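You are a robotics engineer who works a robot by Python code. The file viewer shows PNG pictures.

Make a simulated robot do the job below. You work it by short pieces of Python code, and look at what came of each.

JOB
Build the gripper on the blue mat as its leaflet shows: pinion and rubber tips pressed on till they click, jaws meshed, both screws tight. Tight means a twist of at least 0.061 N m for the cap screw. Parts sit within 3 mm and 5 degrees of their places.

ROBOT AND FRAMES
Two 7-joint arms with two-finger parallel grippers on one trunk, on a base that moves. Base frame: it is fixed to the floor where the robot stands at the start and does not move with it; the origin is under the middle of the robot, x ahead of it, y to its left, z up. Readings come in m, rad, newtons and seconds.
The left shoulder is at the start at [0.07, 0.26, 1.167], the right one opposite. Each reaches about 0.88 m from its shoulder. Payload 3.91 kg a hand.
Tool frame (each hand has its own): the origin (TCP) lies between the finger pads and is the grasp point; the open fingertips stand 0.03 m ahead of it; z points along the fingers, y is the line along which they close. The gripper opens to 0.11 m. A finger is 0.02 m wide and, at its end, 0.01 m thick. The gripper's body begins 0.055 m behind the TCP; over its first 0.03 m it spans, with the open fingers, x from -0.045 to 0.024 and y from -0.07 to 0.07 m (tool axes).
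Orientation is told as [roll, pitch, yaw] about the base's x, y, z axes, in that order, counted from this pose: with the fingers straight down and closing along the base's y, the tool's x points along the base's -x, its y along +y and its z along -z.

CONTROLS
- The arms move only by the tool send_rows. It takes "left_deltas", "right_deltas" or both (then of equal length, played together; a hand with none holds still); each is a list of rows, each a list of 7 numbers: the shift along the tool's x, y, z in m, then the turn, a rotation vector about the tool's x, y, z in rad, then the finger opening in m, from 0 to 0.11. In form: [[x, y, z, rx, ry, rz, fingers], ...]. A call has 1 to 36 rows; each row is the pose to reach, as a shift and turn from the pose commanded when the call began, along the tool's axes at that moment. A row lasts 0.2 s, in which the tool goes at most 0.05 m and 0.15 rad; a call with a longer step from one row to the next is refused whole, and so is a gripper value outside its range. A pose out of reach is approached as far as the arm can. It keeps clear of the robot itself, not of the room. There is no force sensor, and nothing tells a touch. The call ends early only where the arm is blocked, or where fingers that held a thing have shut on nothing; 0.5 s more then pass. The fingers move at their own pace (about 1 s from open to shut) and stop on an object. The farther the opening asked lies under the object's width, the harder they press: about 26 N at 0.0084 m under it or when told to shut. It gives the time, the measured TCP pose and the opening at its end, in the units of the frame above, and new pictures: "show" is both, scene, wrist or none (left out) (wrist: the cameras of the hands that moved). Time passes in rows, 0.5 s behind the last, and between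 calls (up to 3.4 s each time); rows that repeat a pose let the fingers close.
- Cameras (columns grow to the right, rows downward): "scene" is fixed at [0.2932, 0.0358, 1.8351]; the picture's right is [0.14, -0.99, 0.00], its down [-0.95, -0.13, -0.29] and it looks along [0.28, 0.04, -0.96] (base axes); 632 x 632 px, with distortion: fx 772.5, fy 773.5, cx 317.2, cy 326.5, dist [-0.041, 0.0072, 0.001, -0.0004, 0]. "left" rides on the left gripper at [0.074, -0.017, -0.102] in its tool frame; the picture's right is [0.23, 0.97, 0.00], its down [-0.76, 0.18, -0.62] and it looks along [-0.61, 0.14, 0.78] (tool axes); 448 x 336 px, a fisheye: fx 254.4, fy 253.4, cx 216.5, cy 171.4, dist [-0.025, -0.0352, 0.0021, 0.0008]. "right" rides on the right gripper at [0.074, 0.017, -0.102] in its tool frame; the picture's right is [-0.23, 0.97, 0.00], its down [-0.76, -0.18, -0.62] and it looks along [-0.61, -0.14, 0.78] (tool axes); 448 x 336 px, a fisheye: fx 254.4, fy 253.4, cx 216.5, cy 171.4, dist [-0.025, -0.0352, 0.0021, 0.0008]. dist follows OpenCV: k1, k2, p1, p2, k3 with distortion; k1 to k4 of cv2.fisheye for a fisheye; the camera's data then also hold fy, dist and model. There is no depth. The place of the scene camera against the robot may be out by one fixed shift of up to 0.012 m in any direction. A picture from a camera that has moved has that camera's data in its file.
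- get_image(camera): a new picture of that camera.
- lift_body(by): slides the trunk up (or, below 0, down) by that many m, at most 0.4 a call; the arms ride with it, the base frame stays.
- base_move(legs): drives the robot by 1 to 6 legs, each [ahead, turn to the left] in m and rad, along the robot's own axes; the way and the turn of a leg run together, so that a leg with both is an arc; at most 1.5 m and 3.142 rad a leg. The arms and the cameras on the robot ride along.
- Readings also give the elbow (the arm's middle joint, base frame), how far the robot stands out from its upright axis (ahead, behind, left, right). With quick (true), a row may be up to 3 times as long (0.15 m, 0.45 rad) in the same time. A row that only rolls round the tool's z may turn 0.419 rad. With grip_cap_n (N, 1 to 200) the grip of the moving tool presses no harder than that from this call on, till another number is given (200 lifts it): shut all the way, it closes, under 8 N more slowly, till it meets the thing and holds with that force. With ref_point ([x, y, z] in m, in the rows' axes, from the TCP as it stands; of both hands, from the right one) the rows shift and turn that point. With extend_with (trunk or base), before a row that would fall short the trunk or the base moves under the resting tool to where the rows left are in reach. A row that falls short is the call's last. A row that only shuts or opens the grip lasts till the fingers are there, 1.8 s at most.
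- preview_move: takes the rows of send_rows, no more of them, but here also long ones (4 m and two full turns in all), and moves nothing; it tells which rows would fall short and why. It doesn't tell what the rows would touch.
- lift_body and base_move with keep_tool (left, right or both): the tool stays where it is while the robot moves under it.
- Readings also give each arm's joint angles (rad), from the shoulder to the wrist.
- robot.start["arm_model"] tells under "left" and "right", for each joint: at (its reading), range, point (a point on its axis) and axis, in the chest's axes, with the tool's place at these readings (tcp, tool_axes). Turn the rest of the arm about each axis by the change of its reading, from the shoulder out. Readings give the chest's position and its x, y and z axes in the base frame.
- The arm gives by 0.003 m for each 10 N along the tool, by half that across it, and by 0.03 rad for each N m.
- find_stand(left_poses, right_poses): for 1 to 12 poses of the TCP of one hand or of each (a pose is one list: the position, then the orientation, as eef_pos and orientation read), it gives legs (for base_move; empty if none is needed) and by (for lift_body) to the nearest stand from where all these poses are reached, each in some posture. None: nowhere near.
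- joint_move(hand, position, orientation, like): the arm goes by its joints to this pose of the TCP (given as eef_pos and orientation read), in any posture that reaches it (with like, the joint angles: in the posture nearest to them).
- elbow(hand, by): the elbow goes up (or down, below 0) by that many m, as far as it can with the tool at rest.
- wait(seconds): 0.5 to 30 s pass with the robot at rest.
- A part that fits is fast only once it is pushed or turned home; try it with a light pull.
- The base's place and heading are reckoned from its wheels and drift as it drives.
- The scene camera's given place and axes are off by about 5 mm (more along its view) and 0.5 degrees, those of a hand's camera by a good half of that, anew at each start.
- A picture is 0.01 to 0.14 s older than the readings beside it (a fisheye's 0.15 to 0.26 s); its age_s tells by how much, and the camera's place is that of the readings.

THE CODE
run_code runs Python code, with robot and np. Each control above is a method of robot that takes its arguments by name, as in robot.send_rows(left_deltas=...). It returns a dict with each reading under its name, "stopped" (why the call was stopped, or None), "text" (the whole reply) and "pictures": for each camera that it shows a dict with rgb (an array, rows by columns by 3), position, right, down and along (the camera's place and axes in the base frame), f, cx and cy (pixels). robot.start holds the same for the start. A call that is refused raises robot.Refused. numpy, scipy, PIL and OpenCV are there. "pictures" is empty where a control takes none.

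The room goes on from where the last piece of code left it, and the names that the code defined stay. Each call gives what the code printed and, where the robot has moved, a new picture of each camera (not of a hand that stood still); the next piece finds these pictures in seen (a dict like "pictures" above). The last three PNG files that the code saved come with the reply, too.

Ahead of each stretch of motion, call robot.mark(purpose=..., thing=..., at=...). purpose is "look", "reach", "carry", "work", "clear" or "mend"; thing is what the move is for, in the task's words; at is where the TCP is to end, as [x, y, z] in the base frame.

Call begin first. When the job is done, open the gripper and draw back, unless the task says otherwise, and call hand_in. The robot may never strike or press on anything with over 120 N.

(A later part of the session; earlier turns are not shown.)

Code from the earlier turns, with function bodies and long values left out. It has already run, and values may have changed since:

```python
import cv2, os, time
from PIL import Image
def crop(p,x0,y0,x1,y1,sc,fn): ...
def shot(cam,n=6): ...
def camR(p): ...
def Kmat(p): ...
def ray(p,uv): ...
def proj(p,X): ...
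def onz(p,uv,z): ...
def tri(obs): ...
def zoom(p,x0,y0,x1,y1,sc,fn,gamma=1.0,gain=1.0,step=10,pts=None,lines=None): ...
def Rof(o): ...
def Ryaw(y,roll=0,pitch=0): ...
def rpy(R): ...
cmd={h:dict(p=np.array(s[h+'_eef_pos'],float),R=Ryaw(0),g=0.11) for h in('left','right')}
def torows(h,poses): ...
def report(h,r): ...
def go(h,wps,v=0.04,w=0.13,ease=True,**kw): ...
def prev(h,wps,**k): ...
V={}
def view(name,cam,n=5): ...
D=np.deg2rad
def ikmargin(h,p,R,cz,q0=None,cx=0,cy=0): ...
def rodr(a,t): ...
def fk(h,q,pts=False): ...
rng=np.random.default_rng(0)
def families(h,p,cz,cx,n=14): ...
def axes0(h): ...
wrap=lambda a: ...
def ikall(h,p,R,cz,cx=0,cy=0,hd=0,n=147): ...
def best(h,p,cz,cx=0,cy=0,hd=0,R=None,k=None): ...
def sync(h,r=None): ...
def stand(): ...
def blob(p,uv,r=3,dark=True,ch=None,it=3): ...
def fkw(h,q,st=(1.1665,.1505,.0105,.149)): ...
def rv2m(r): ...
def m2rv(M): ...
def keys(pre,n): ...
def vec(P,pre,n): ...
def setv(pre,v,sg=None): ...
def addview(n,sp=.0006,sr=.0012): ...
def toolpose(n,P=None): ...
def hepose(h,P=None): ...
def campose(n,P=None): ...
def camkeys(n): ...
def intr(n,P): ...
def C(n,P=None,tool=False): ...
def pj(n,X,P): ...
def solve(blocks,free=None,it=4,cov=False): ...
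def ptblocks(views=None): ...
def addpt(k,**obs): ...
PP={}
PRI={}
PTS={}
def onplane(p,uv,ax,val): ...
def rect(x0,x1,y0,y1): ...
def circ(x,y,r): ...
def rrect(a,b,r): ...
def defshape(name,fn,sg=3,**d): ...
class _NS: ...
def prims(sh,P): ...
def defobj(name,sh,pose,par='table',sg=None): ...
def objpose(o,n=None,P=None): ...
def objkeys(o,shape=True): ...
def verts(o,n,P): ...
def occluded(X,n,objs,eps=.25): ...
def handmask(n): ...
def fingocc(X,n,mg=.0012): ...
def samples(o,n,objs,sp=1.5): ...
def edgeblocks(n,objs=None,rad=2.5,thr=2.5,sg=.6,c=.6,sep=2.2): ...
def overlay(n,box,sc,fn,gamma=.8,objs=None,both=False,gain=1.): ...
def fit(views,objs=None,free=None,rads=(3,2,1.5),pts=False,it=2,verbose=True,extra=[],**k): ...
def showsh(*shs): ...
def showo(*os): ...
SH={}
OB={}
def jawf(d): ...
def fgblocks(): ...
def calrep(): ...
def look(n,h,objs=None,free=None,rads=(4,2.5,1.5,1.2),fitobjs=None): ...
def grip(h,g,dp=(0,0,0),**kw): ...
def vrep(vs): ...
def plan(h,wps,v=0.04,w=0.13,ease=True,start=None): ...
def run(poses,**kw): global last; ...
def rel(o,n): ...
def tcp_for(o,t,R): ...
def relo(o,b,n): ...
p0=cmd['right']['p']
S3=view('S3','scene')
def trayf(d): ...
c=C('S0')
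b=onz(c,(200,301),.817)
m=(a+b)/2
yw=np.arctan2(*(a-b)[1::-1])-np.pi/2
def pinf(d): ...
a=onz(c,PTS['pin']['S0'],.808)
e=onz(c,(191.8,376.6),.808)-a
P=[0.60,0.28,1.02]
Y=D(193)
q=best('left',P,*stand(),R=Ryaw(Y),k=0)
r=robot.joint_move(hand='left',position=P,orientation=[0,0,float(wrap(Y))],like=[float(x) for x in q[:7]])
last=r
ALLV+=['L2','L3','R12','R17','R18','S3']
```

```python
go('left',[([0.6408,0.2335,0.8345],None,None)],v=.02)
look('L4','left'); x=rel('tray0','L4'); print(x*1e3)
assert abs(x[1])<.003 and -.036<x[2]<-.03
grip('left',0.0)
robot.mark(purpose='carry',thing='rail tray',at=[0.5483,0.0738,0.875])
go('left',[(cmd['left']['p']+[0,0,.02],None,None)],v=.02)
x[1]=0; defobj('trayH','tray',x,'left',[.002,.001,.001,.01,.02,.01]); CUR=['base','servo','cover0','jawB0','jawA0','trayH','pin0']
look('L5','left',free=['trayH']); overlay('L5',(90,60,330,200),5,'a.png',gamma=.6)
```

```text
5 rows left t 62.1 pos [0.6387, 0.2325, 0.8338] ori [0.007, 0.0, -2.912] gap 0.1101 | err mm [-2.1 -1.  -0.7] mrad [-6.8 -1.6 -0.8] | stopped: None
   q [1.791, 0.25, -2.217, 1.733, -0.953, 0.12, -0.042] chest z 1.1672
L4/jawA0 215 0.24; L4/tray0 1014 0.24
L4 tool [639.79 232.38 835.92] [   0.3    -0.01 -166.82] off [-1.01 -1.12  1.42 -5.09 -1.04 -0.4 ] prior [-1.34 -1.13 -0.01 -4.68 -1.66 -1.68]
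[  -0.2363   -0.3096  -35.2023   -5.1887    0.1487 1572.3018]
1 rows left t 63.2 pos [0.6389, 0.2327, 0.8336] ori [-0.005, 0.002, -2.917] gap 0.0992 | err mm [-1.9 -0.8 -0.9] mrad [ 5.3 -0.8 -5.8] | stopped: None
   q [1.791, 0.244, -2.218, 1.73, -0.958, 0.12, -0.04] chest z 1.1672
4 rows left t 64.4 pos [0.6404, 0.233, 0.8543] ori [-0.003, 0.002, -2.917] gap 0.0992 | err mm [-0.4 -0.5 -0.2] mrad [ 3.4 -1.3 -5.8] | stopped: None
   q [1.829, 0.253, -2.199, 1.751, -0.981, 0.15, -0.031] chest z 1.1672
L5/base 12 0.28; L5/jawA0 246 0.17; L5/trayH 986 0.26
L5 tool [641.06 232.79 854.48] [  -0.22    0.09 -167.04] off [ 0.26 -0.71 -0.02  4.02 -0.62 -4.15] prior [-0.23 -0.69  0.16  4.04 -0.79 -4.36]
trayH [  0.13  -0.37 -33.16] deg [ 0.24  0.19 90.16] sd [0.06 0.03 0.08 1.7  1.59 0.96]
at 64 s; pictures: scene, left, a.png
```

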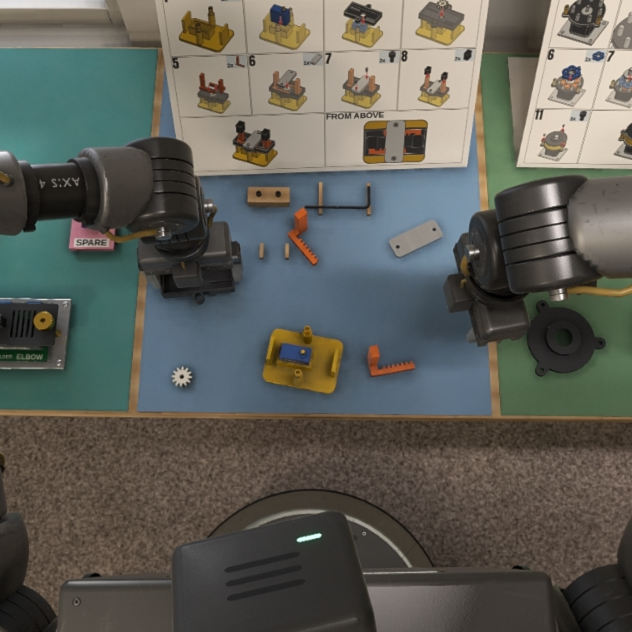

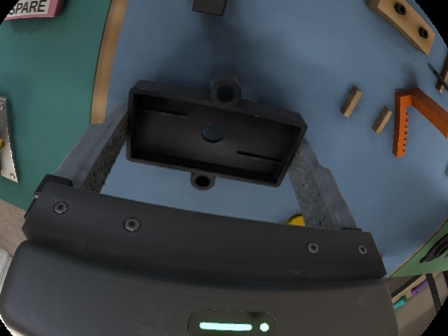

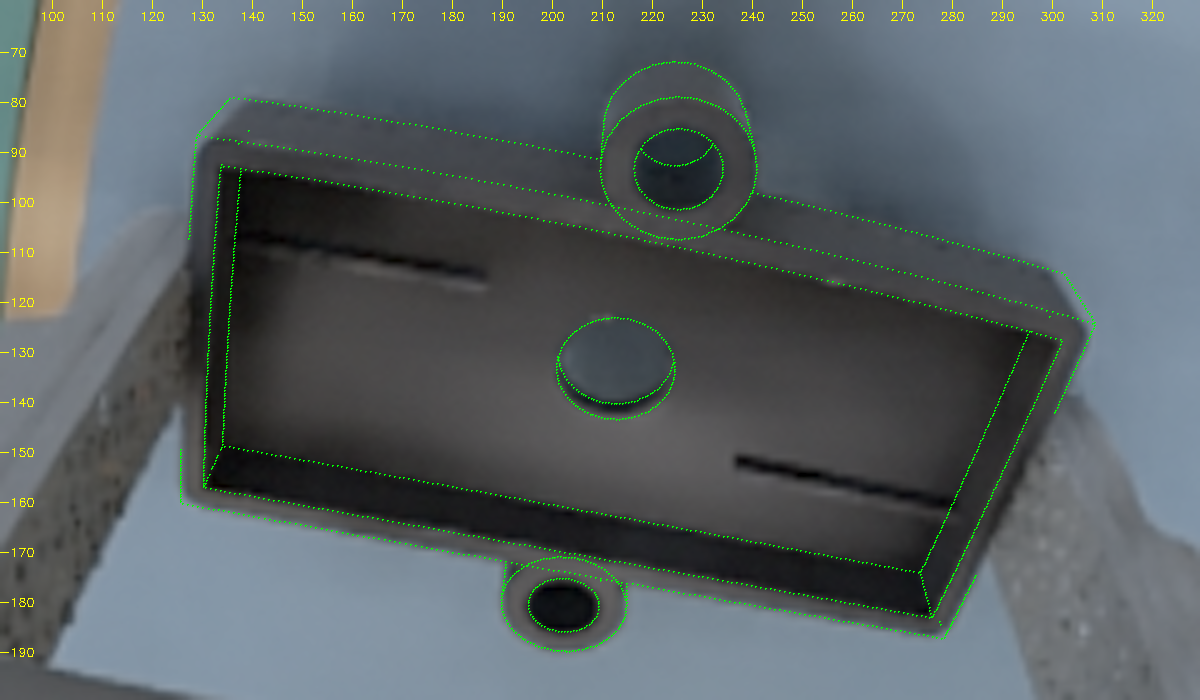

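```python
go('left',[([0.63,0.215,0.90],None,None),([0.56,0.09,0.935],Ryaw(D(178)),None),([0.5483,0.0738,0.93],Ryaw(D(176.4)),None)],v=.03)
look('L6','left',free=['trayH']); print(relo('trayH','base','L6')*1e3); overlay('L6',(90,0,330,200),5,'a.png',gamma=.6)
```

```text
11 rows left t 66.8 pos [0.55, 0.0735, 0.9292] ori [-0.003, -0.007, 3.08] gap 0.0992 | err mm [ 1.7 -0.3 -0.8] mrad [3.4 6.8 1.2] | stopped: None
   q [1.979, -0.045, -1.976, 1.976, -1.03, 0.225, 0.215] chest z 1.1672
L6/base 197 0.42; L6/servo 22 0.55; L6/jawB0 148 0.53; L6/trayH 983 0.27; L6/pin0 68 0.34
L6 tool [550.35  74.41 929.  ] [ -0.3   -0.41 176.79] off [ 2.05  0.61 -1.    5.66  6.91  6.81] prior [0.92 0.43 0.27 3.76 6.88 1.53]
trayH [ -0.03  -0.39 -32.88] deg [ 0.38  0.25 90.19] sd [0.06 0.03 0.09 1.71 1.63 0.95]
[-1.251   1.7978 95.4174 -2.8063 -1.3187  8.3933]
at 67 s; pictures: scene, left, a.png
```

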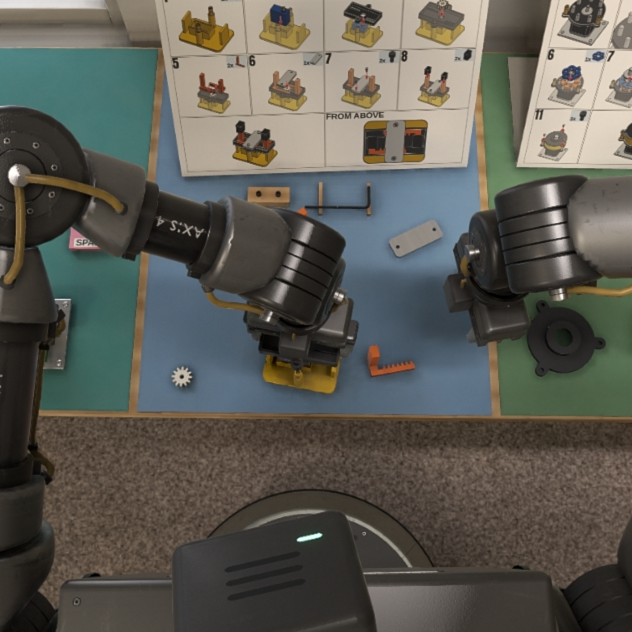

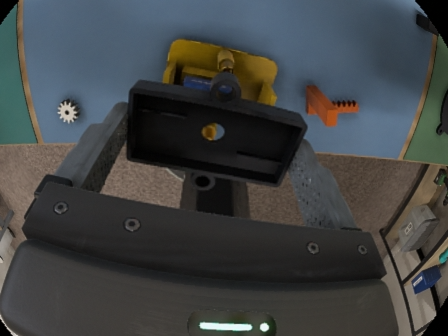

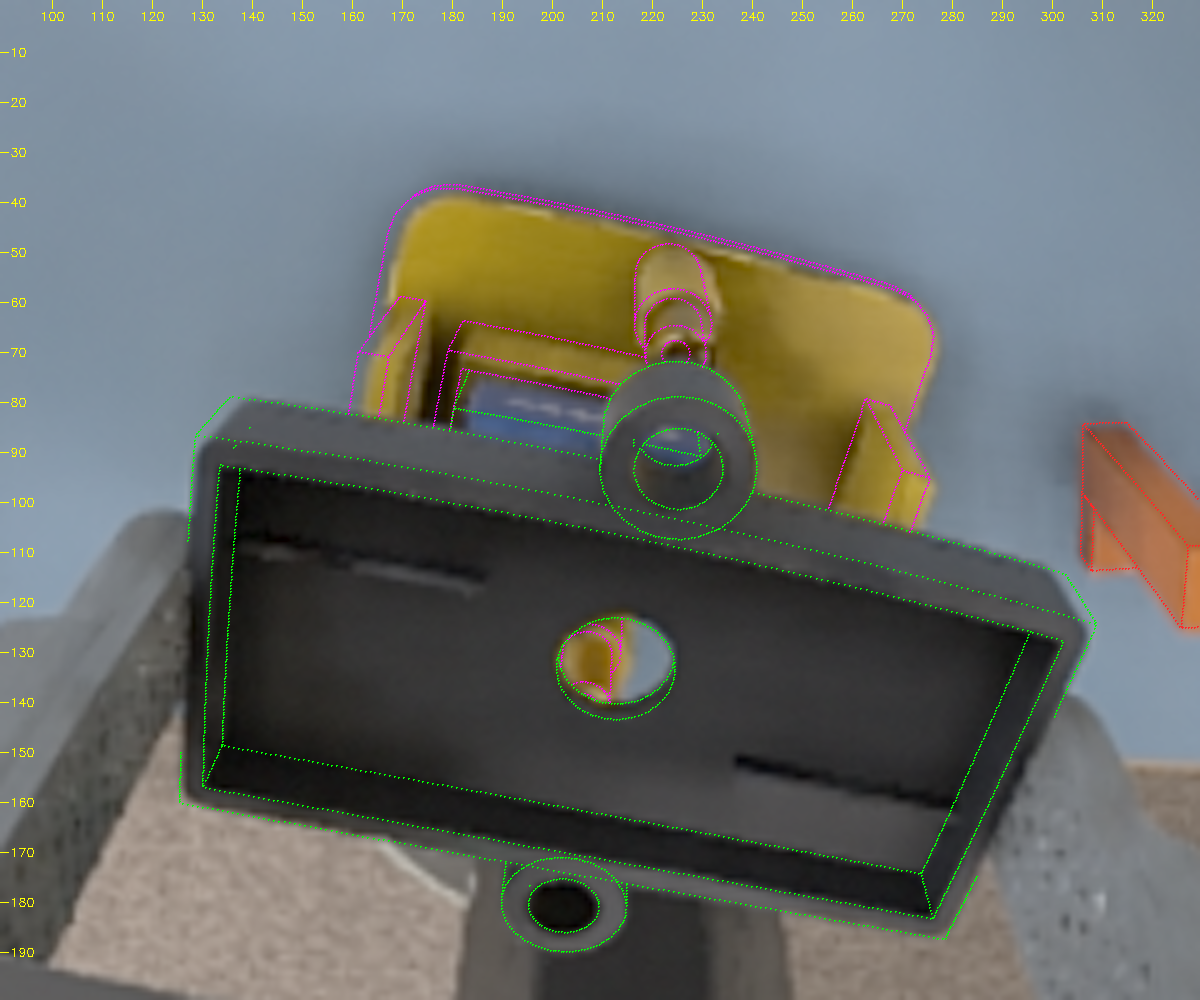

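```python
def loosen(n,sp,sr):
    for i in range(6): k=f'v:{n}:{i}'; PRI[k]=(PRI[k][0],sp if i<3 else sr)
def score(n,objs=None,rad=2):
    B=edgeblocks(n,objs,rad=rad); return sum((np.exp(-(b[0](PP)/.5)**2)/b[2]).sum() for b in B)
def multistart(n,objs=None,N=10,amp=.0025):
    ks=keys('v:'+n,6); x0=np.array([PRI[k][0] for k in ks]); res=[]
    for i in range(N):
        x=x0+np.r_[rng.normal(0,amp,3)*(i>0),0,0,0]
        for k,v in zip(ks,x): PP[k]=v
        fit([n],objs=objs,free=lambda k:k in ks,rads=(3,3,2,2,1.5,1.2),verbose=False); res.append((score(n,objs),vec(PP,'v:'+n,6)))
    res.sort(key=lambda r:-r[0])
    for k,v in zip(ks,res[0][1]): PP[k]=v
    return res
loosen('L6',.002,.003)
for sc_,x in multistart('L6',['base','servo','jawB0','pin0']): print(round(sc_),np.round(x*1e3,2))
print(relo('trayH','base','L6')*1e3)
overlay('L6',(40,20,380,150),4,'a.png',gamma=.7)
S4=view('S4','scene'); S4['objs']=['base','servo','jawB0']; overlay('S4',(250,315,360,405),6,'b.png',both=True)
```

```text
599 [3.78 2.82 1.21 2.48 5.1  6.41]
599 [3.78 2.82 1.2  2.48 5.14 6.37]
463 [2.76 2.81 1.04 3.48 0.62 4.02]
405 [ 1.93 -2.07 -3.84 12.42  4.48  1.66]
387 [ 2.73  0.87 -1.23  4.79  5.58  7.91]
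377 [ 1.82  0.41 -1.57  5.66  9.19 17.02]
376 [-0.92  3.36  5.53  0.93  1.74 -1.28]
352 [-0.45  3.29  1.47  2.6   7.63  1.37]
283 [-0.71 -1.26  0.76  3.94 10.   -2.87]
267 [-2.54 -1.48  1.8   3.98  8.3   2.14]
[-3.463   3.4532 97.6182 -0.7912 -4.3743  7.9872]
at 67 s; pictures: a.png, b.png
```

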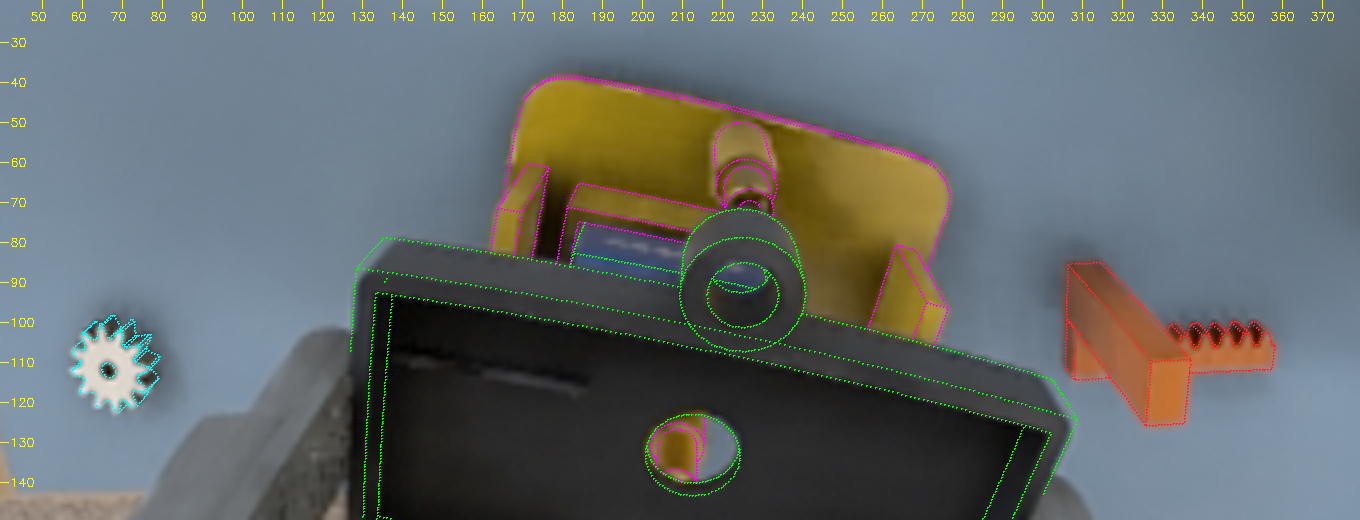

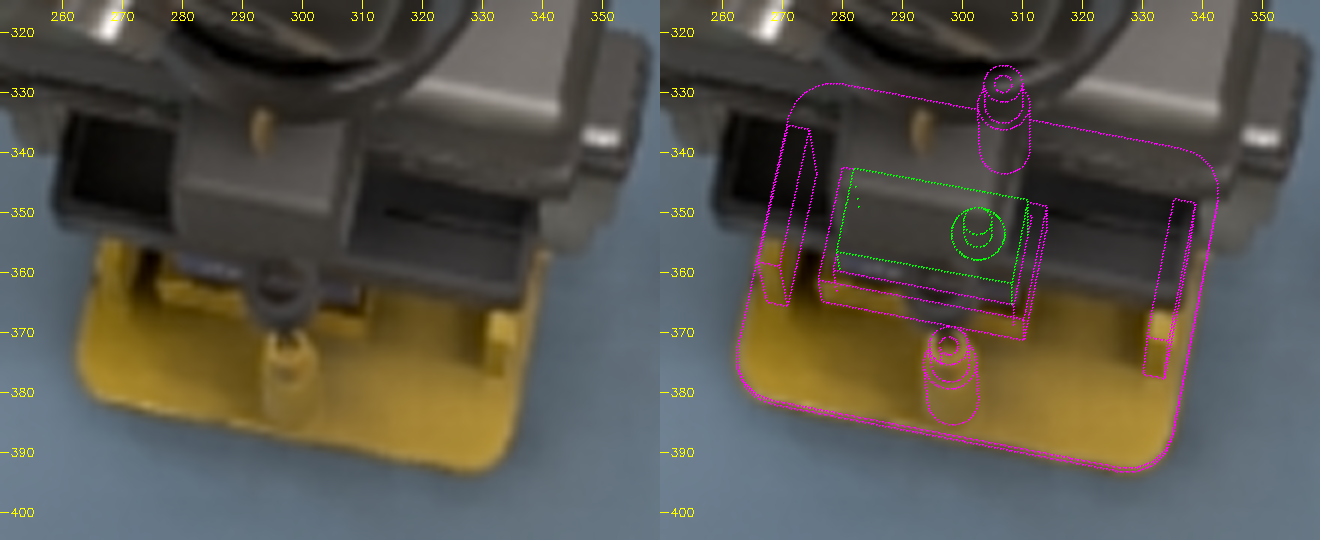

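```python
def jac(h,q):
    a,b=fkw(h,q); J=np.zeros((6,7))
    for i in range(7):
        qq=np.array(q,float); qq[i]+=1e-5; a2,b2=fkw(h,qq); J[:3,i]=(a2-a)/1e-5; M=b2@np.linalg.inv(b); J[3:,i]=np.array([M[2,1]-M[1,2],M[0,2]-M[2,0],M[1,0]-M[0,1]])/2e-5
    return J
for h in('left','right'): setv('dq:'+h,np.zeros(7),.005)
def vprior(n,P=None):
    p=V[n]
    if 'J' not in p: p['J']=jac(p['cam'],p['q']); p['m']=np.r_[p['meas'][0].mean(0),p['meas'][1].mean(0)]
    return p['m']+p['J']@vec(P or PP,'dq:'+p['cam'],7)
def globalfit(views,rads=(1.5,1.2),extra=[]):
    ex=fgblocks()+extra; vs=[n for n in views if 'q' in V[n]]
    for n in vs:
        loosen(n,.02,.05); k=2 if n in('R3','R4','R5') else 1
        ex.append((lambda P,n=n:vec(P,'v:'+n,6)-vprior(n,P),keys('v:'+n,6)+keys('dq:'+V[n]['cam'],7),np.array([.0008]*3+[.0017]*3)*k,1.))
    fit(views,pts=True,rads=rads,extra=ex,verbose=False)
    for n in vs:
        for i,x in enumerate(vprior(n)): PRI[f'v:{n}:{i}']=(x,.0012 if i<3 else .002)
    calrep(); print(vec(PP,'dq:left',7)*1e3,vec(PP,'dq:right',7)*1e3)
ALLV+=['L4','L5','L6']; t0=time.time()
globalfit(ALLV,(1.5,1.5,1.2)); vrep(ALLV); print(time.time()-t0); showo('base','servo','trayH','pin0'); showsh('base','tray','pin')
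def look(n,h,objs=None,free=(),N=6,amp=.002):
    p=view(n,h); addview(n); p['objs']=list(objs or CUR); fr=tuple('o:'+o+':' for o in free)
    if h!='scene':
        setv('v:'+n,vprior(n),[.0012]*3+[.002]*3)
        def fixed(o):
            par=OB[o]['par']; return o not in free and (par in('table','world') or (par in OB and fixed(par)))
        res=multistart(n,[o for o in p['objs'] if fixed(o)],N,amp); print('scores',[round(r[0]) for r in res])
    fit([n],free=lambda k:k.startswith(('v:'+n+':',)+fr),rads=(3,2,1.5,1.2) if free else (1.2,))
    if h!='scene':
        t,R=toolpose(n); print(n,'tool',np.round(t*1e3,2),np.round(np.rad2deg(rpy(R)),2),'off',np.round(vec(PP,'v:'+n,6)*1e3,2),'prior',np.round(vprior(n)*1e3,2))
    if free: showo(*free)
    return p
print(relo('trayH','base','L6')*1e3)
```

```text
zt 0.7990509069573957 0.0011038901663022484 fg [ 9.5776 32.3697  0.817 ]
sc [ -0.08 -10.09  -6.83  -5.53  -2.13  -4.95] [1.71 1.47 1.84 1.26 1.62 1.59]
he:left [ 1.07  1.28  1.5  -3.69 -4.72 -1.32] [0.42 0.35 0.83 1.46 1.89 2.08]
he:right [ 1.51  0.04  0.37 -0.46 -2.68 -4.65] [0.3  0.22 0.89 0.79 0.83 1.77]
[ 0.6564  1.1099 -0.4024  1.1653 -1.8168 -0.6463  0.7433] [ 0.2579 -1.8849  1.1833 -0.5905 -2.4452  0.5001  0.0968]
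L0 [-2.01  0.86  1.65 -0.13  1.62  0.65] [0.1  0.64 0.87 0.06 0.29 0.12]
R0 [-1.47 -2.23  0.75 -0.43 -2.66 -0.58] [-0.16 -0.17  0.57 -0.03 -1.97 -0.3 ]
R1 [ 1.51 -0.4  -1.48  0.3  -1.07 -4.18] [ 0.26 -0.31 -1.29  1.45 -0.66 -2.06]
L1 [ 0.35  0.97 -0.45  2.5   1.65  1.55] [-0.07  0.29 -0.49  1.92  2.01  1.43]
R2 [-0.82  1.23  0.4  -0.92 -2.63  0.4 ] [ 0.29  0.82  0.27 -1.42 -4.42  0.02]
R3 [-1.37 -0.2   0.99 -6.17 -2.25 -1.75] [ 0.04 -0.03 -0.05 -5.04 -2.05 -0.63]
R4 [ 0.73  0.82  1.48  1.25  1.   -2.07] [ 2.16  1.87  1.86  0.86  3.33 -1.01]
R5 [ 1.53 -0.24  1.82 -4.65  5.64 -1.16] [ 0.66  1.    1.01 -1.21  4.94  0.44]
R7 [-0.03  1.14  0.39 -2.37 -1.06  1.24] [-0.02  1.07 -0.25 -1.9  -0.72  2.4 ]
R8 [-0.42  2.07 -0.52  2.64 -0.42  2.11] [-0.88  2.56 -0.77  3.78 -1.72  2.42]
R9 [ 0.03  2.14 -0.64  2.87 -1.52  1.43] [-0.75  2.62 -1.05  2.39 -1.79  3.29]
R10 [-0.58  1.62 -0.46  2.43 -1.19  1.54] [-1.    1.15 -0.39  2.13 -0.78  3.65]
R11 [-0.27  1.72  1.14 -4.02  1.57 -0.12] [ 0.71  1.14  1.3  -3.51  2.5  -0.06]
L2 [-0.7   0.75  0.03 -3.31 -2.5   1.94] [-0.01  1.26  0.76 -2.77 -3.09  3.29]
L3 [-1.94 -0.92 -0.78 -2.07 -0.97 -0.05] [-1.04  0.03 -0.71 -2.61 -1.31  0.87]
R12 [ 0.21  1.87 -0.22 -1.17 -3.33 -0.43] [ 0.26  2.15  0.32 -1.67 -4.45 -0.36]
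R17 [-0.95  2.   -0.9  -3.53 -2.63  3.82] [-1.63  1.21 -0.06 -4.24 -1.56  3.28]
R18 [-1.14  0.85  0.73 -4.31 -1.87 10.69] [ 0.14  0.83  0.82 -3.9  -1.81  2.97]
L4 [-1.64 -0.56  1.11 -3.18 -0.71 -0.26] [-1.55 -0.15  0.16 -2.62 -1.66 -0.49]
L5 [-0.45  0.03 -0.14  6.08 -0.81 -3.54] [-0.44  0.29  0.33  6.09 -0.83 -3.13]
L6 [3.04 2.64 0.81 5.3  4.33 5.28] [1.17 1.42 0.42 5.7  5.61 2.87]
6.355011463165283
base [547.94  74.01   0.  ] deg [  0.     0.   -93.45] sd [0.55 0.44 0.   0.   0.   1.9 ]
servo [ 0.06 -0.08  5.81] deg [0.17 0.21 0.53] sd [0.27 0.16 0.25 4.41 6.63 3.91]
trayH [ -0.25  -0.44 -34.4 ] deg [ 0.43  0.16 90.29] sd [0.29 0.18 0.8  1.89 2.39 2.18]
pin0 [502.77 233.62   0.  ] deg [  0.     0.   -84.93] sd [0.64 0.54 0.   0.   0.   7.81]
base {'a': 50.23, 'b': 37.96, 'r': 10.17, 't': 4.3, 'wx': 43.58, 'wt': 2.44, 'wy': 15.91, 'wh': 41.31, 'py': 29.93, 'pr': 5.81, 'ph': 41.03, 'qr': 4.18, 'hr': 1.98, 'qh': 57.36, 'kx': -10.17, 'ka': 20.52, 'kb': 10.51, 'kt': 2.77, 'kh': 24.42}
tray {'a': 49.86, 'b': 24.5, 'ia': 46.9, 'ib': 21.39, 'h': 13.25, 't': 3.96, 'hr': 6.87, 'p': 29.99, 'er': 7.93, 'eh': 4.58, 'ez': 13.27}
pin {'rr': 9.61, 'rt': 13.72, 'wr': 2.03, 'wt': 0.6, 'hr': 2.33, 't': 7.9}
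[-3.249   3.342  97.3595 -1.8161 -2.5007  7.6411]
at 67 s; pictures: none, as the robot has not moved
```

```python
for h in('left','right'): setv('dq:'+h,np.zeros(7),.0015)
def settle():
    global last
    last=robot.wait(seconds=0.5)
settle(); report('left',last); look('L7','left'); print(relo('trayH','base','L7')*1e3)
LAG={'R3','R4','R5','R8','R10','R11','R12','R17','R18','L3','L4','L5','L6'}
def globalfit(views,rads=(1.5,1.2),extra=[]):
    ex=fgblocks()+extra; vs=[n for n in views if 'q' in V[n]]
    for n in vs:
        loosen(n,.02,.05); k=2.5 if n in LAG else 1
        ex.append((lambda P,n=n:vec(P,'v:'+n,6)-vprior(n,P),keys('v:'+n,6)+keys('dq:'+V[n]['cam'],7),np.array([.0006]*3+[.0012]*3)*k,1.))
    fit(views,pts=True,rads=rads,extra=ex,verbose=False)
    for n in vs:
        for i,x in enumerate(vprior(n)): PRI[f'v:{n}:{i}']=(x,(.0008 if i<3 else .0015)*(2.5 if n in LAG else 1))
    calrep(); print(vec(PP,'dq:left',7)*1e3,vec(PP,'dq:right',7)*1e3)
PRI['fg:1']=(.030,.001)
ALLV+=['L7']; globalfit(ALLV); vrep(ALLV[-4:]); showo('base','servo','trayH'); print(relo('trayH','base','L7')*1e3)
```

```text
left t 67.3 pos [0.5502, 0.0736, 0.9293] ori [-0.001, -0.007, 3.08] gap 0.0992 | err mm [ 1.9 -0.2 -0.7] mrad [1.4 6.9 1.2] | stopped: None
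   q [1.979, -0.044, -1.976, 1.976, -1.03, 0.223, 0.215] chest z 1.1672
scores [589, 589, 589, 428, 377, 321]
L7/base 291 0.27; L7/servo 24 0.36; L7/jawB0 164 0.28; L7/trayH 981 0.26; L7/pin0 65 0.20
L7 tool [549.69  74.48 930.  ] [ -0.21  -0.41 176.53] off [1.39 0.68 0.   4.03 7.01 2.17] prior [1.22 0.58 0.33 2.55 6.18 2.01]
[-1.1423  1.7241 96.5579 -4.4234 -3.941   4.5354]
zt 0.7996116224241641 0.0008105452387993224 fg [ 9.5322 31.1754  0.6689]
sc [ -0.16 -10.02  -7.06  -5.49  -2.44  -5.58] [1.66 1.43 1.57 1.26 1.61 1.35]
he:left [ 0.79  1.41  0.94 -3.57 -4.77 -0.71] [0.36 0.31 0.69 1.16 1.46 1.74]
he:right [ 1.22  0.04 -0.39 -0.3  -2.65 -4.03] [0.3  0.21 0.73 0.83 0.91 1.5 ]
[-0.6643  0.2419 -0.8576 -0.1813 -0.5082 -0.6156 -0.2161] [ 0.4168 -1.1541 -0.3482 -0.347  -0.9178  0.3847  0.3951]
L4 [-1.22 -0.68  1.1  -3.56  0.53 -0.75] [-1.5  -0.55 -0.48 -3.4  -1.25 -1.27]
L5 [ 0.08 -0.3  -0.64  4.71 -0.05 -4.47] [-0.37 -0.12 -0.31  5.29 -0.38 -3.91]
L6 [3.33 2.82 0.65 3.59 3.97 5.89] [ 1.07  0.85 -0.11  4.6   6.79  2.14]
L7 [ 1.62  0.7  -0.19  3.46  6.29  2.54] [ 1.37  1.   -0.04  3.39  6.09  2.62]
base [548.01  73.94   0.  ] deg [  0.    0.  -93.5] sd [0.4  0.35 0.   0.   0.   1.62]
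servo [ 0.16 -0.08  5.64] deg [0.18 0.13 0.5 ] sd [0.25 0.17 0.24 4.53 6.37 3.84]
trayH [  0.03  -0.37 -33.83] deg [ 0.52  0.2  90.3 ] sd [0.27 0.18 0.67 1.53 1.99 1.82]
[-1.1431  1.6251 96.378  -3.0669 -5.9964  5.9302]
at 67 s; pictures: scene
```

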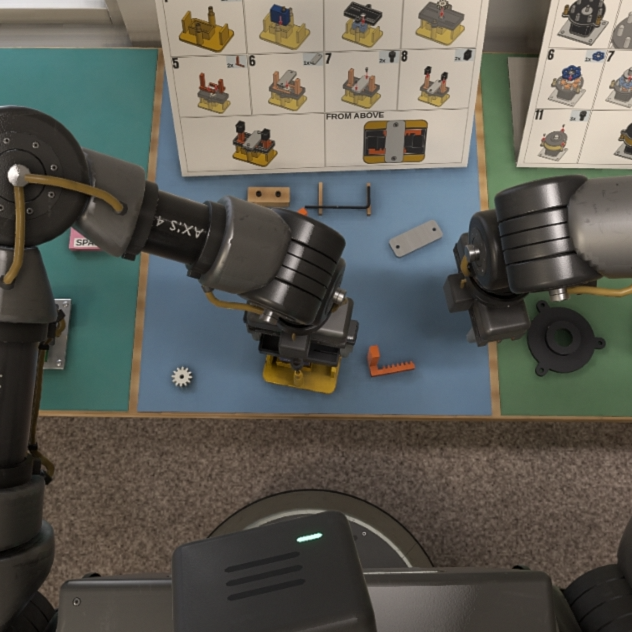

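```python
def correct(h,o,b,n,tgt,yaw=0.,gain=1.):
    """command pose that brings held o to tgt (in b's frame)"""
    e=relo(o,b,n); t,R=objpose(b,n); dy=wrap(yaw-e[5])*gain; Rz=rodr([0,0,1],dy)
    arm=objpose(o,n)[0]-toolpose(n)[0]; d=np.array(tgt)-e[:3]; d[:2]*=gain
    return cmd[h]['p']+R@d+arm-Rz@arm,Rz@cmd[h]['R']
p,R=correct('left','trayH','base','L7',[0,0,.0605],gain=.8)
go('left',[(p,R,None)],v=.02); settle()
look('L8','left'); print(relo('trayH','base','L8')*1e3); overlay('L8',(110,30,330,200),5,'a.png',gamma=.6)
```

```text
5 rows left t 68.4 pos [0.5459, 0.0733, 0.8932] ori [-0.003, 0.002, 3.073] gap 0.0992 | err mm [-1.04  0.33 -0.92] mrad [ 2.9 -2.2 -1. ] | stopped: None
   q [1.904, -0.07, -2.019, 1.963, -1.019, 0.136, 0.206] chest z 1.1672
scores [577, 577, 576, 574, 266, 236]
L8/base 249 0.26; L8/servo 12 0.46; L8/jawB0 204 0.26; L8/trayH 958 0.26; L8/pin0 73 0.18
L8 tool [547.29  72.74 893.45] [ -0.35   0.09 176.05] off [ 0.34 -0.23 -0.67  6.05 -1.96 -1.3 ] prior [ 0.24  0.75 -0.08  4.63 -3.01 -0.99]
[ 0.6695 -0.6182 60.0155  4.9465 -2.9342 -2.6823]
at 69 s; pictures: scene, left, a.png
```

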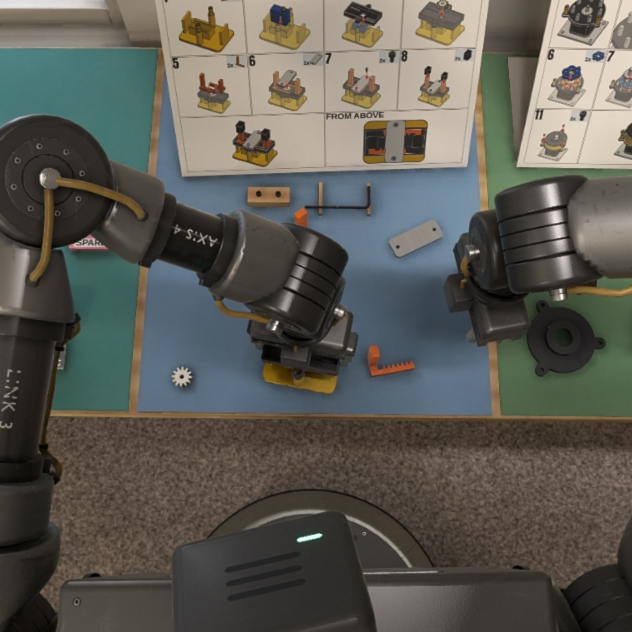

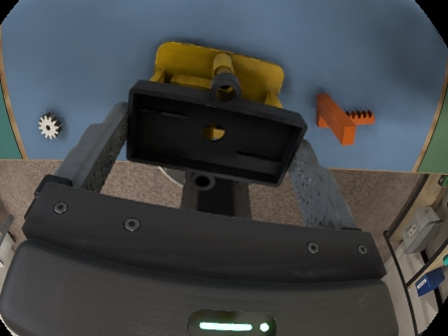

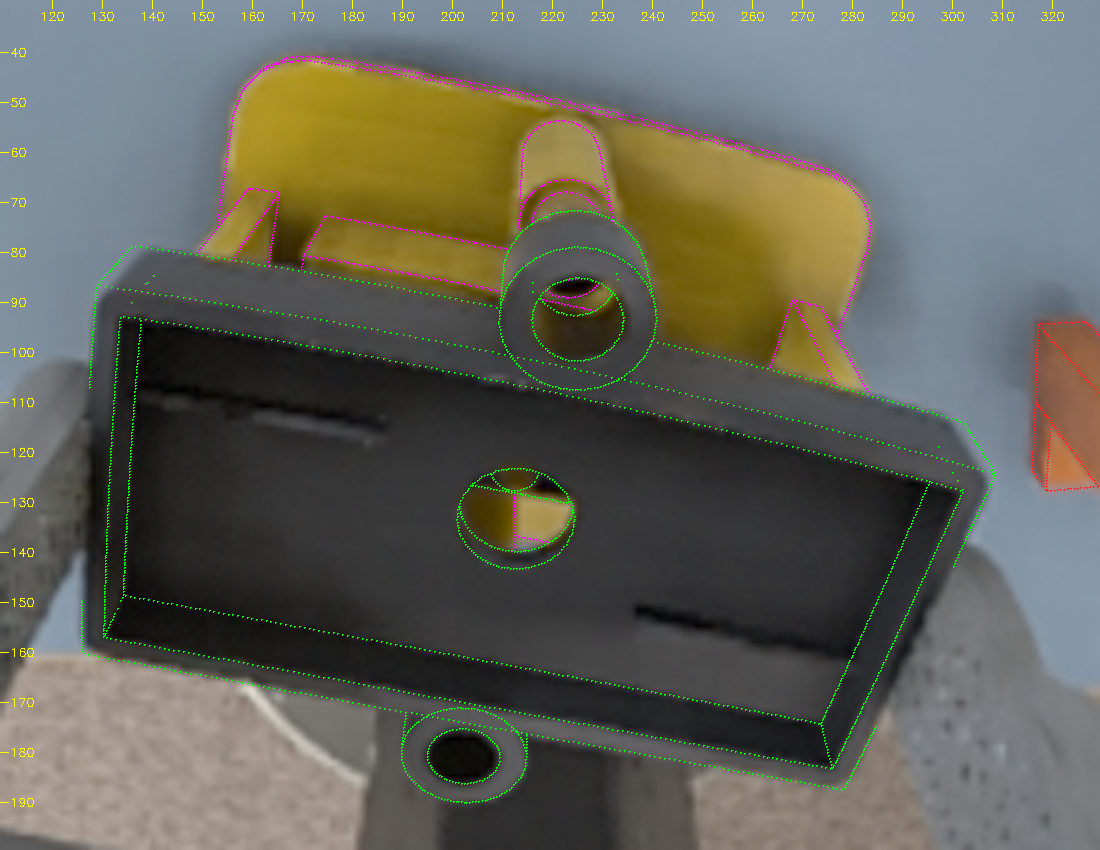

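```python
p,R=correct('left','trayH','base','L8',[0,0,.0582])
go('left',[(p,R,None)],ease=False); settle()
look('L9','left',N=3,amp=.001); e=relo('trayH','base','L9'); print(e*1e3)
if np.hypot(*e[:2])<.0005:
    p,R=correct('left','trayH','base','L9',[0,0,.053],gain=.6)
    go('left',[(p,R,None)],v=.002,ease=False); settle()
    look('L10','left',N=3,amp=.001); e=relo('trayH','base','L10'); print(e*1e3); overlay('L10',(110,30,330,200),5,'a.png',gamma=.6)
```

```text
1 rows left t 69.4 pos [0.5462, 0.0733, 0.8927] ori [-0.004, 0.002, 3.073] gap 0.0992 | err mm [-1.4  -0.3   0.39] mrad [ 3.9 -2.3 -3.7] | stopped: None
   q [1.902, -0.072, -2.021, 1.962, -1.019, 0.136, 0.204] chest z 1.1673
scores [588, 587, 433]
L9/base 241 0.24; L9/servo 18 0.31; L9/jawB0 203 0.27; L9/trayH 978 0.25; L9/pin0 77 0.16
L9 tool [547.54  72.78 892.74] [ -0.34   0.06 176.06] off [-0.07 -0.81  0.43  5.83 -1.37 -3.8 ] prior [-0.55  0.18  0.91  5.15 -1.43 -4.34]
[ 0.6167 -0.3908 59.3041  4.3768 -3.192  -2.4983]
at 70 s; pictures: scene
```

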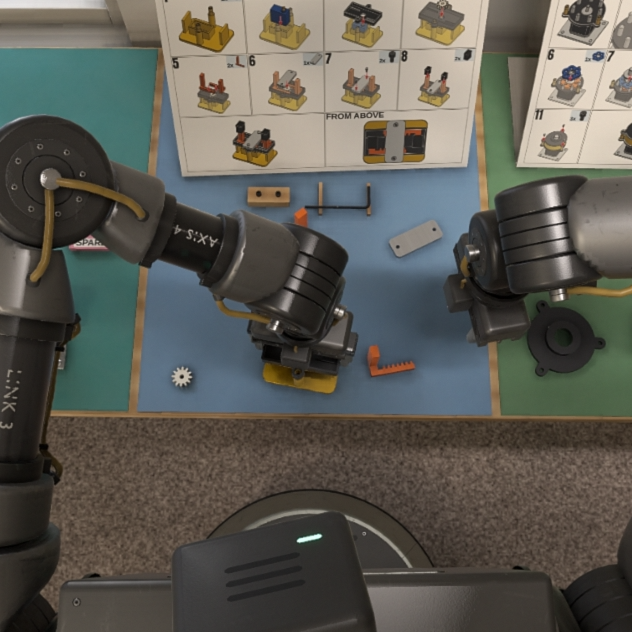

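```python
p,R=correct('left','trayH','base','L9',[0,0,.0578])
go('left',[(p,None,None)],ease=False); settle()
look('L10','left',N=3,amp=.001); e=relo('trayH','base','L10'); print(e*1e3)
if np.hypot(*e[:2])<.0006:
    p,R=correct('left','trayH','base','L10',[0,0,.0535],gain=.6)
    go('left',[(p,None,None)],v=.002,ease=False); settle()
    look('L11','left',N=3,amp=.001,free=['trayH']); e=relo('trayH','base','L11'); print(e*1e3); overlay('L11',(110,30,330,200),5,'a.png',gamma=.6)
```

```text
1 rows left t 70.6 pos [0.5481, 0.0729, 0.8935] ori [-0.004, 0.002, 3.073] gap 0.0992 | err mm [ 0.07 -1.29  2.7 ] mrad [ 3.9 -2.3 -3.7] | stopped: None
   q [1.902, -0.072, -2.021, 1.958, -1.019, 0.138, 0.202] chest z 1.1676
scores [577, 577, 576]
L10/base 235 0.30; L10/servo 22 0.39; L10/jawB0 206 0.26; L10/trayH 972 0.26; L10/pin0 76 0.17
L10 tool [548.04  72.62 892.77] [ -0.35   0.05 176.08] off [ 0.01 -1.57  1.97  6.06 -1.33 -3.54] prior [-0.14 -0.42  2.28  5.56 -1.26 -3.3 ]
[ 0.7458  0.1239 59.3318  4.3273 -2.9617 -2.2396]
at 71 s; pictures: scene
```

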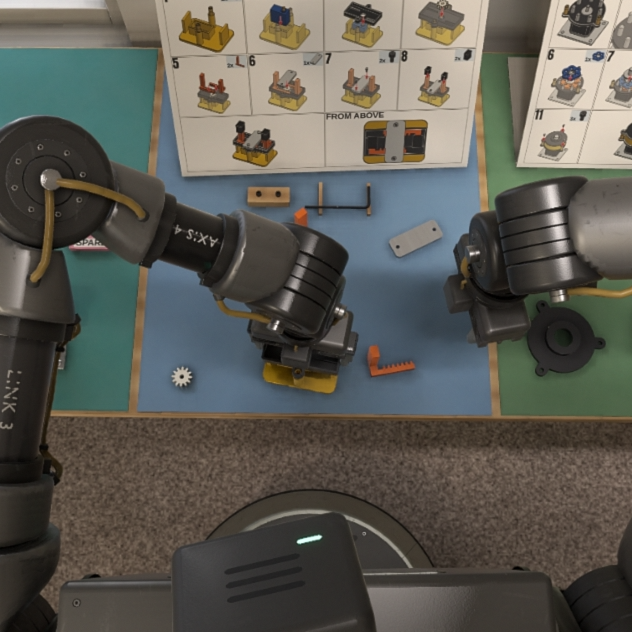

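```python
def side(ns,box,sc,fn,gamma=.6,gain=1.):
    o=[]
    for n in ns: zoom(V[n],*box,sc,fn,gamma=gamma,gain=gain); o.append(np.array(Image.open(fn)))
    Image.fromarray(np.hstack(o)).save(fn)
side(['L8','L9','L10'],(190,45,250,195),7,'a.png')
look('R19','right',objs=['base','servo','cover0','jawB0','jawA0'],N=2); zoom(V['R19'],185,150,275,220,12,'b.png',gamma=.7)
S5=view('S5','scene'); side(['S3','S5'],(250,330,350,400),7,'c.png',gamma=.7)
```

```text
scores [542, 540]
R19/base 146 0.48; R19/servo 12 0.74; R19/cover0 128 0.09; R19/jawB0 155 0.22; R19/jawA0 60 0.34
R19 tool [ 583.45 -120.61 1000.53] [ -0.01   0.25 108.28] off [-1.55 -0.61  0.53 -4.1  -1.57  4.83] prior [-0.71  0.22  0.43 -3.43 -1.65  5.28]
at 71 s; pictures: a.png, b.png, c.png
```

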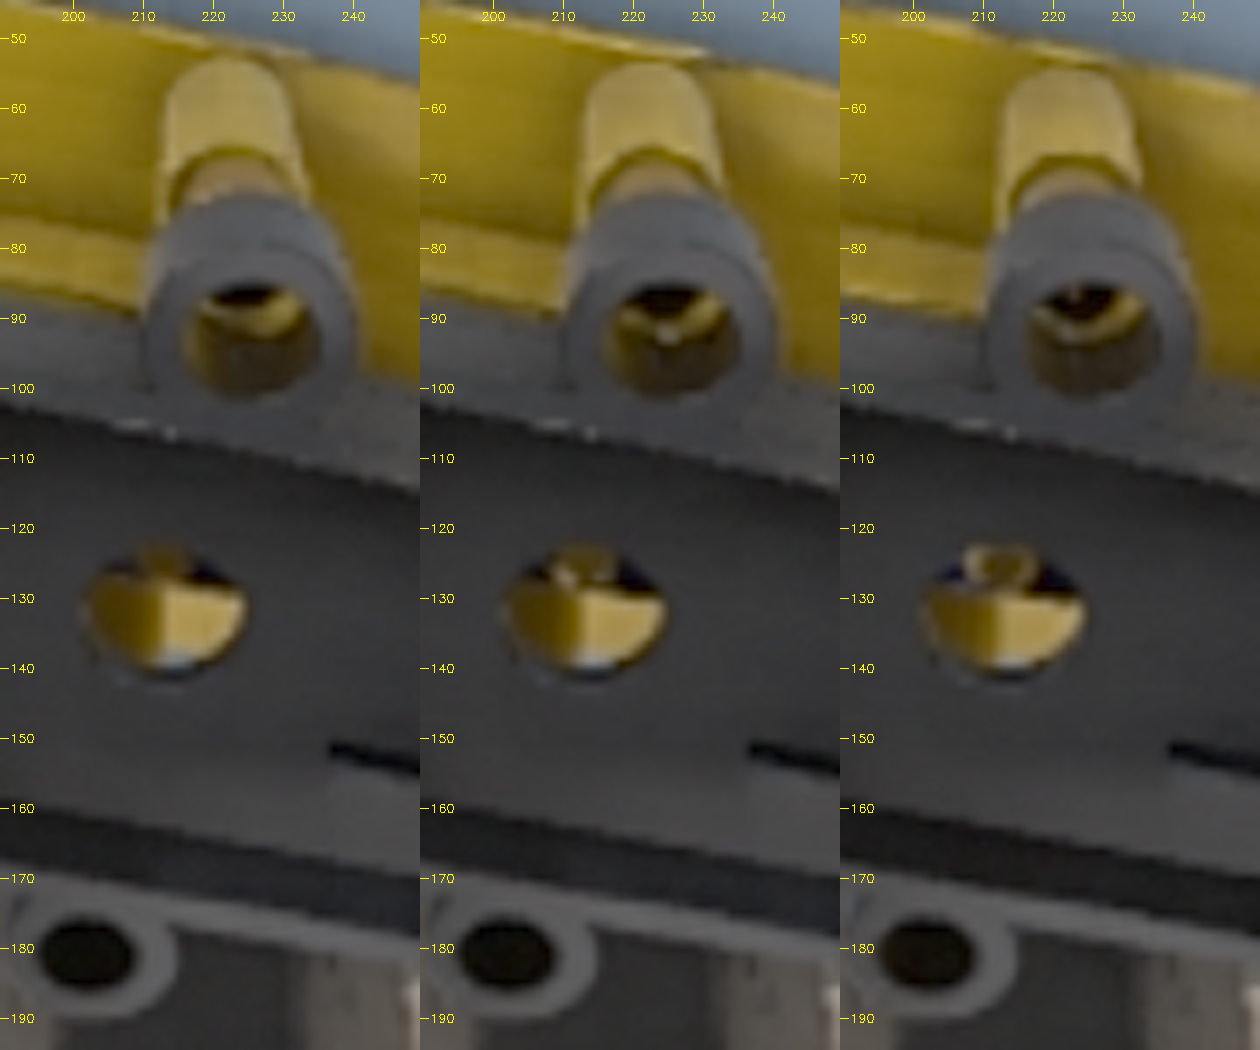

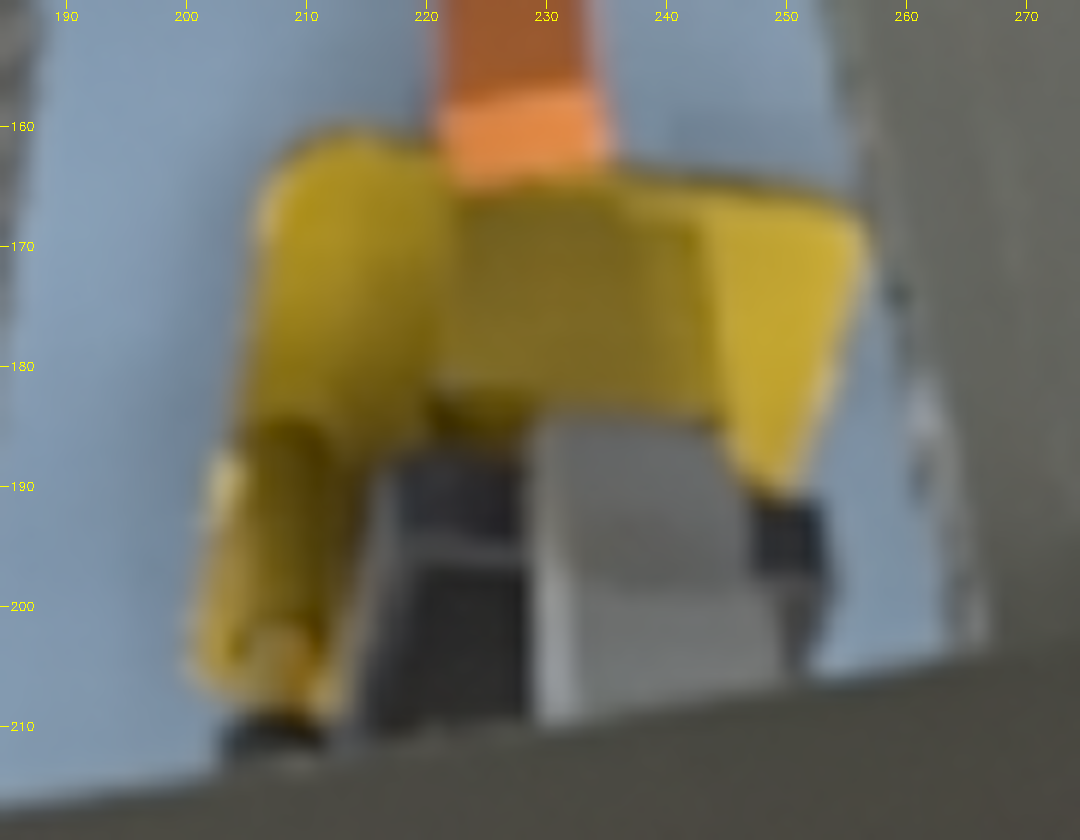

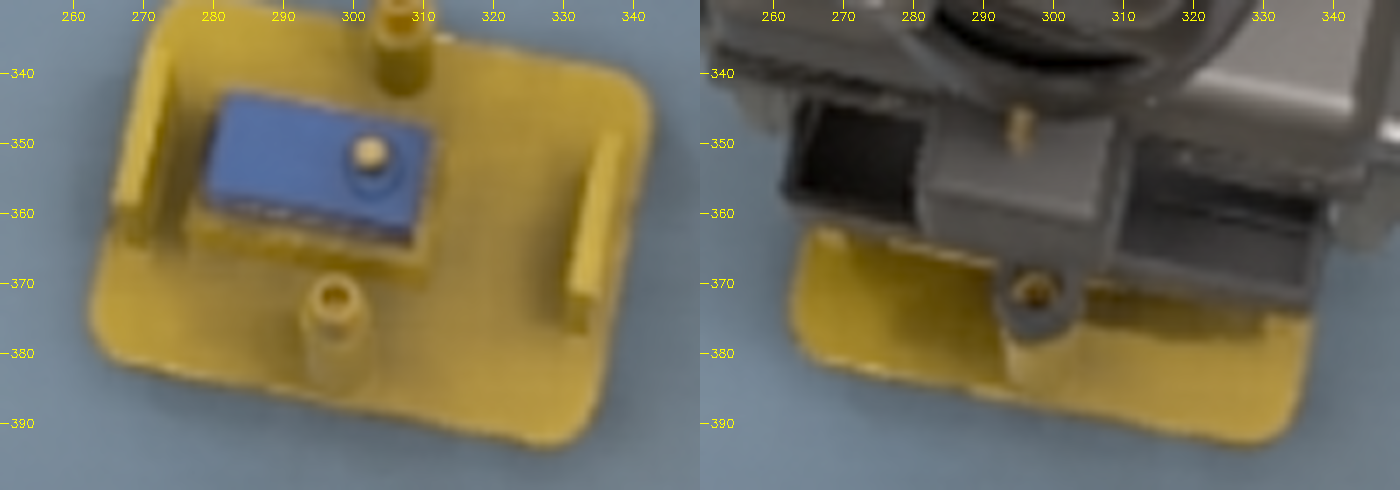

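```python
overlay('L10',(195,45,255,145),10,'a.png',both=True,gamma=.6); overlay('L7',(195,40,255,110),10,'b.png',both=True,gamma=.6); overlay('R12',(245,100,295,175),10,'c.png',both=True,gamma=.6)
```

```text
at 71 s; pictures: a.png, b.png, c.png
```

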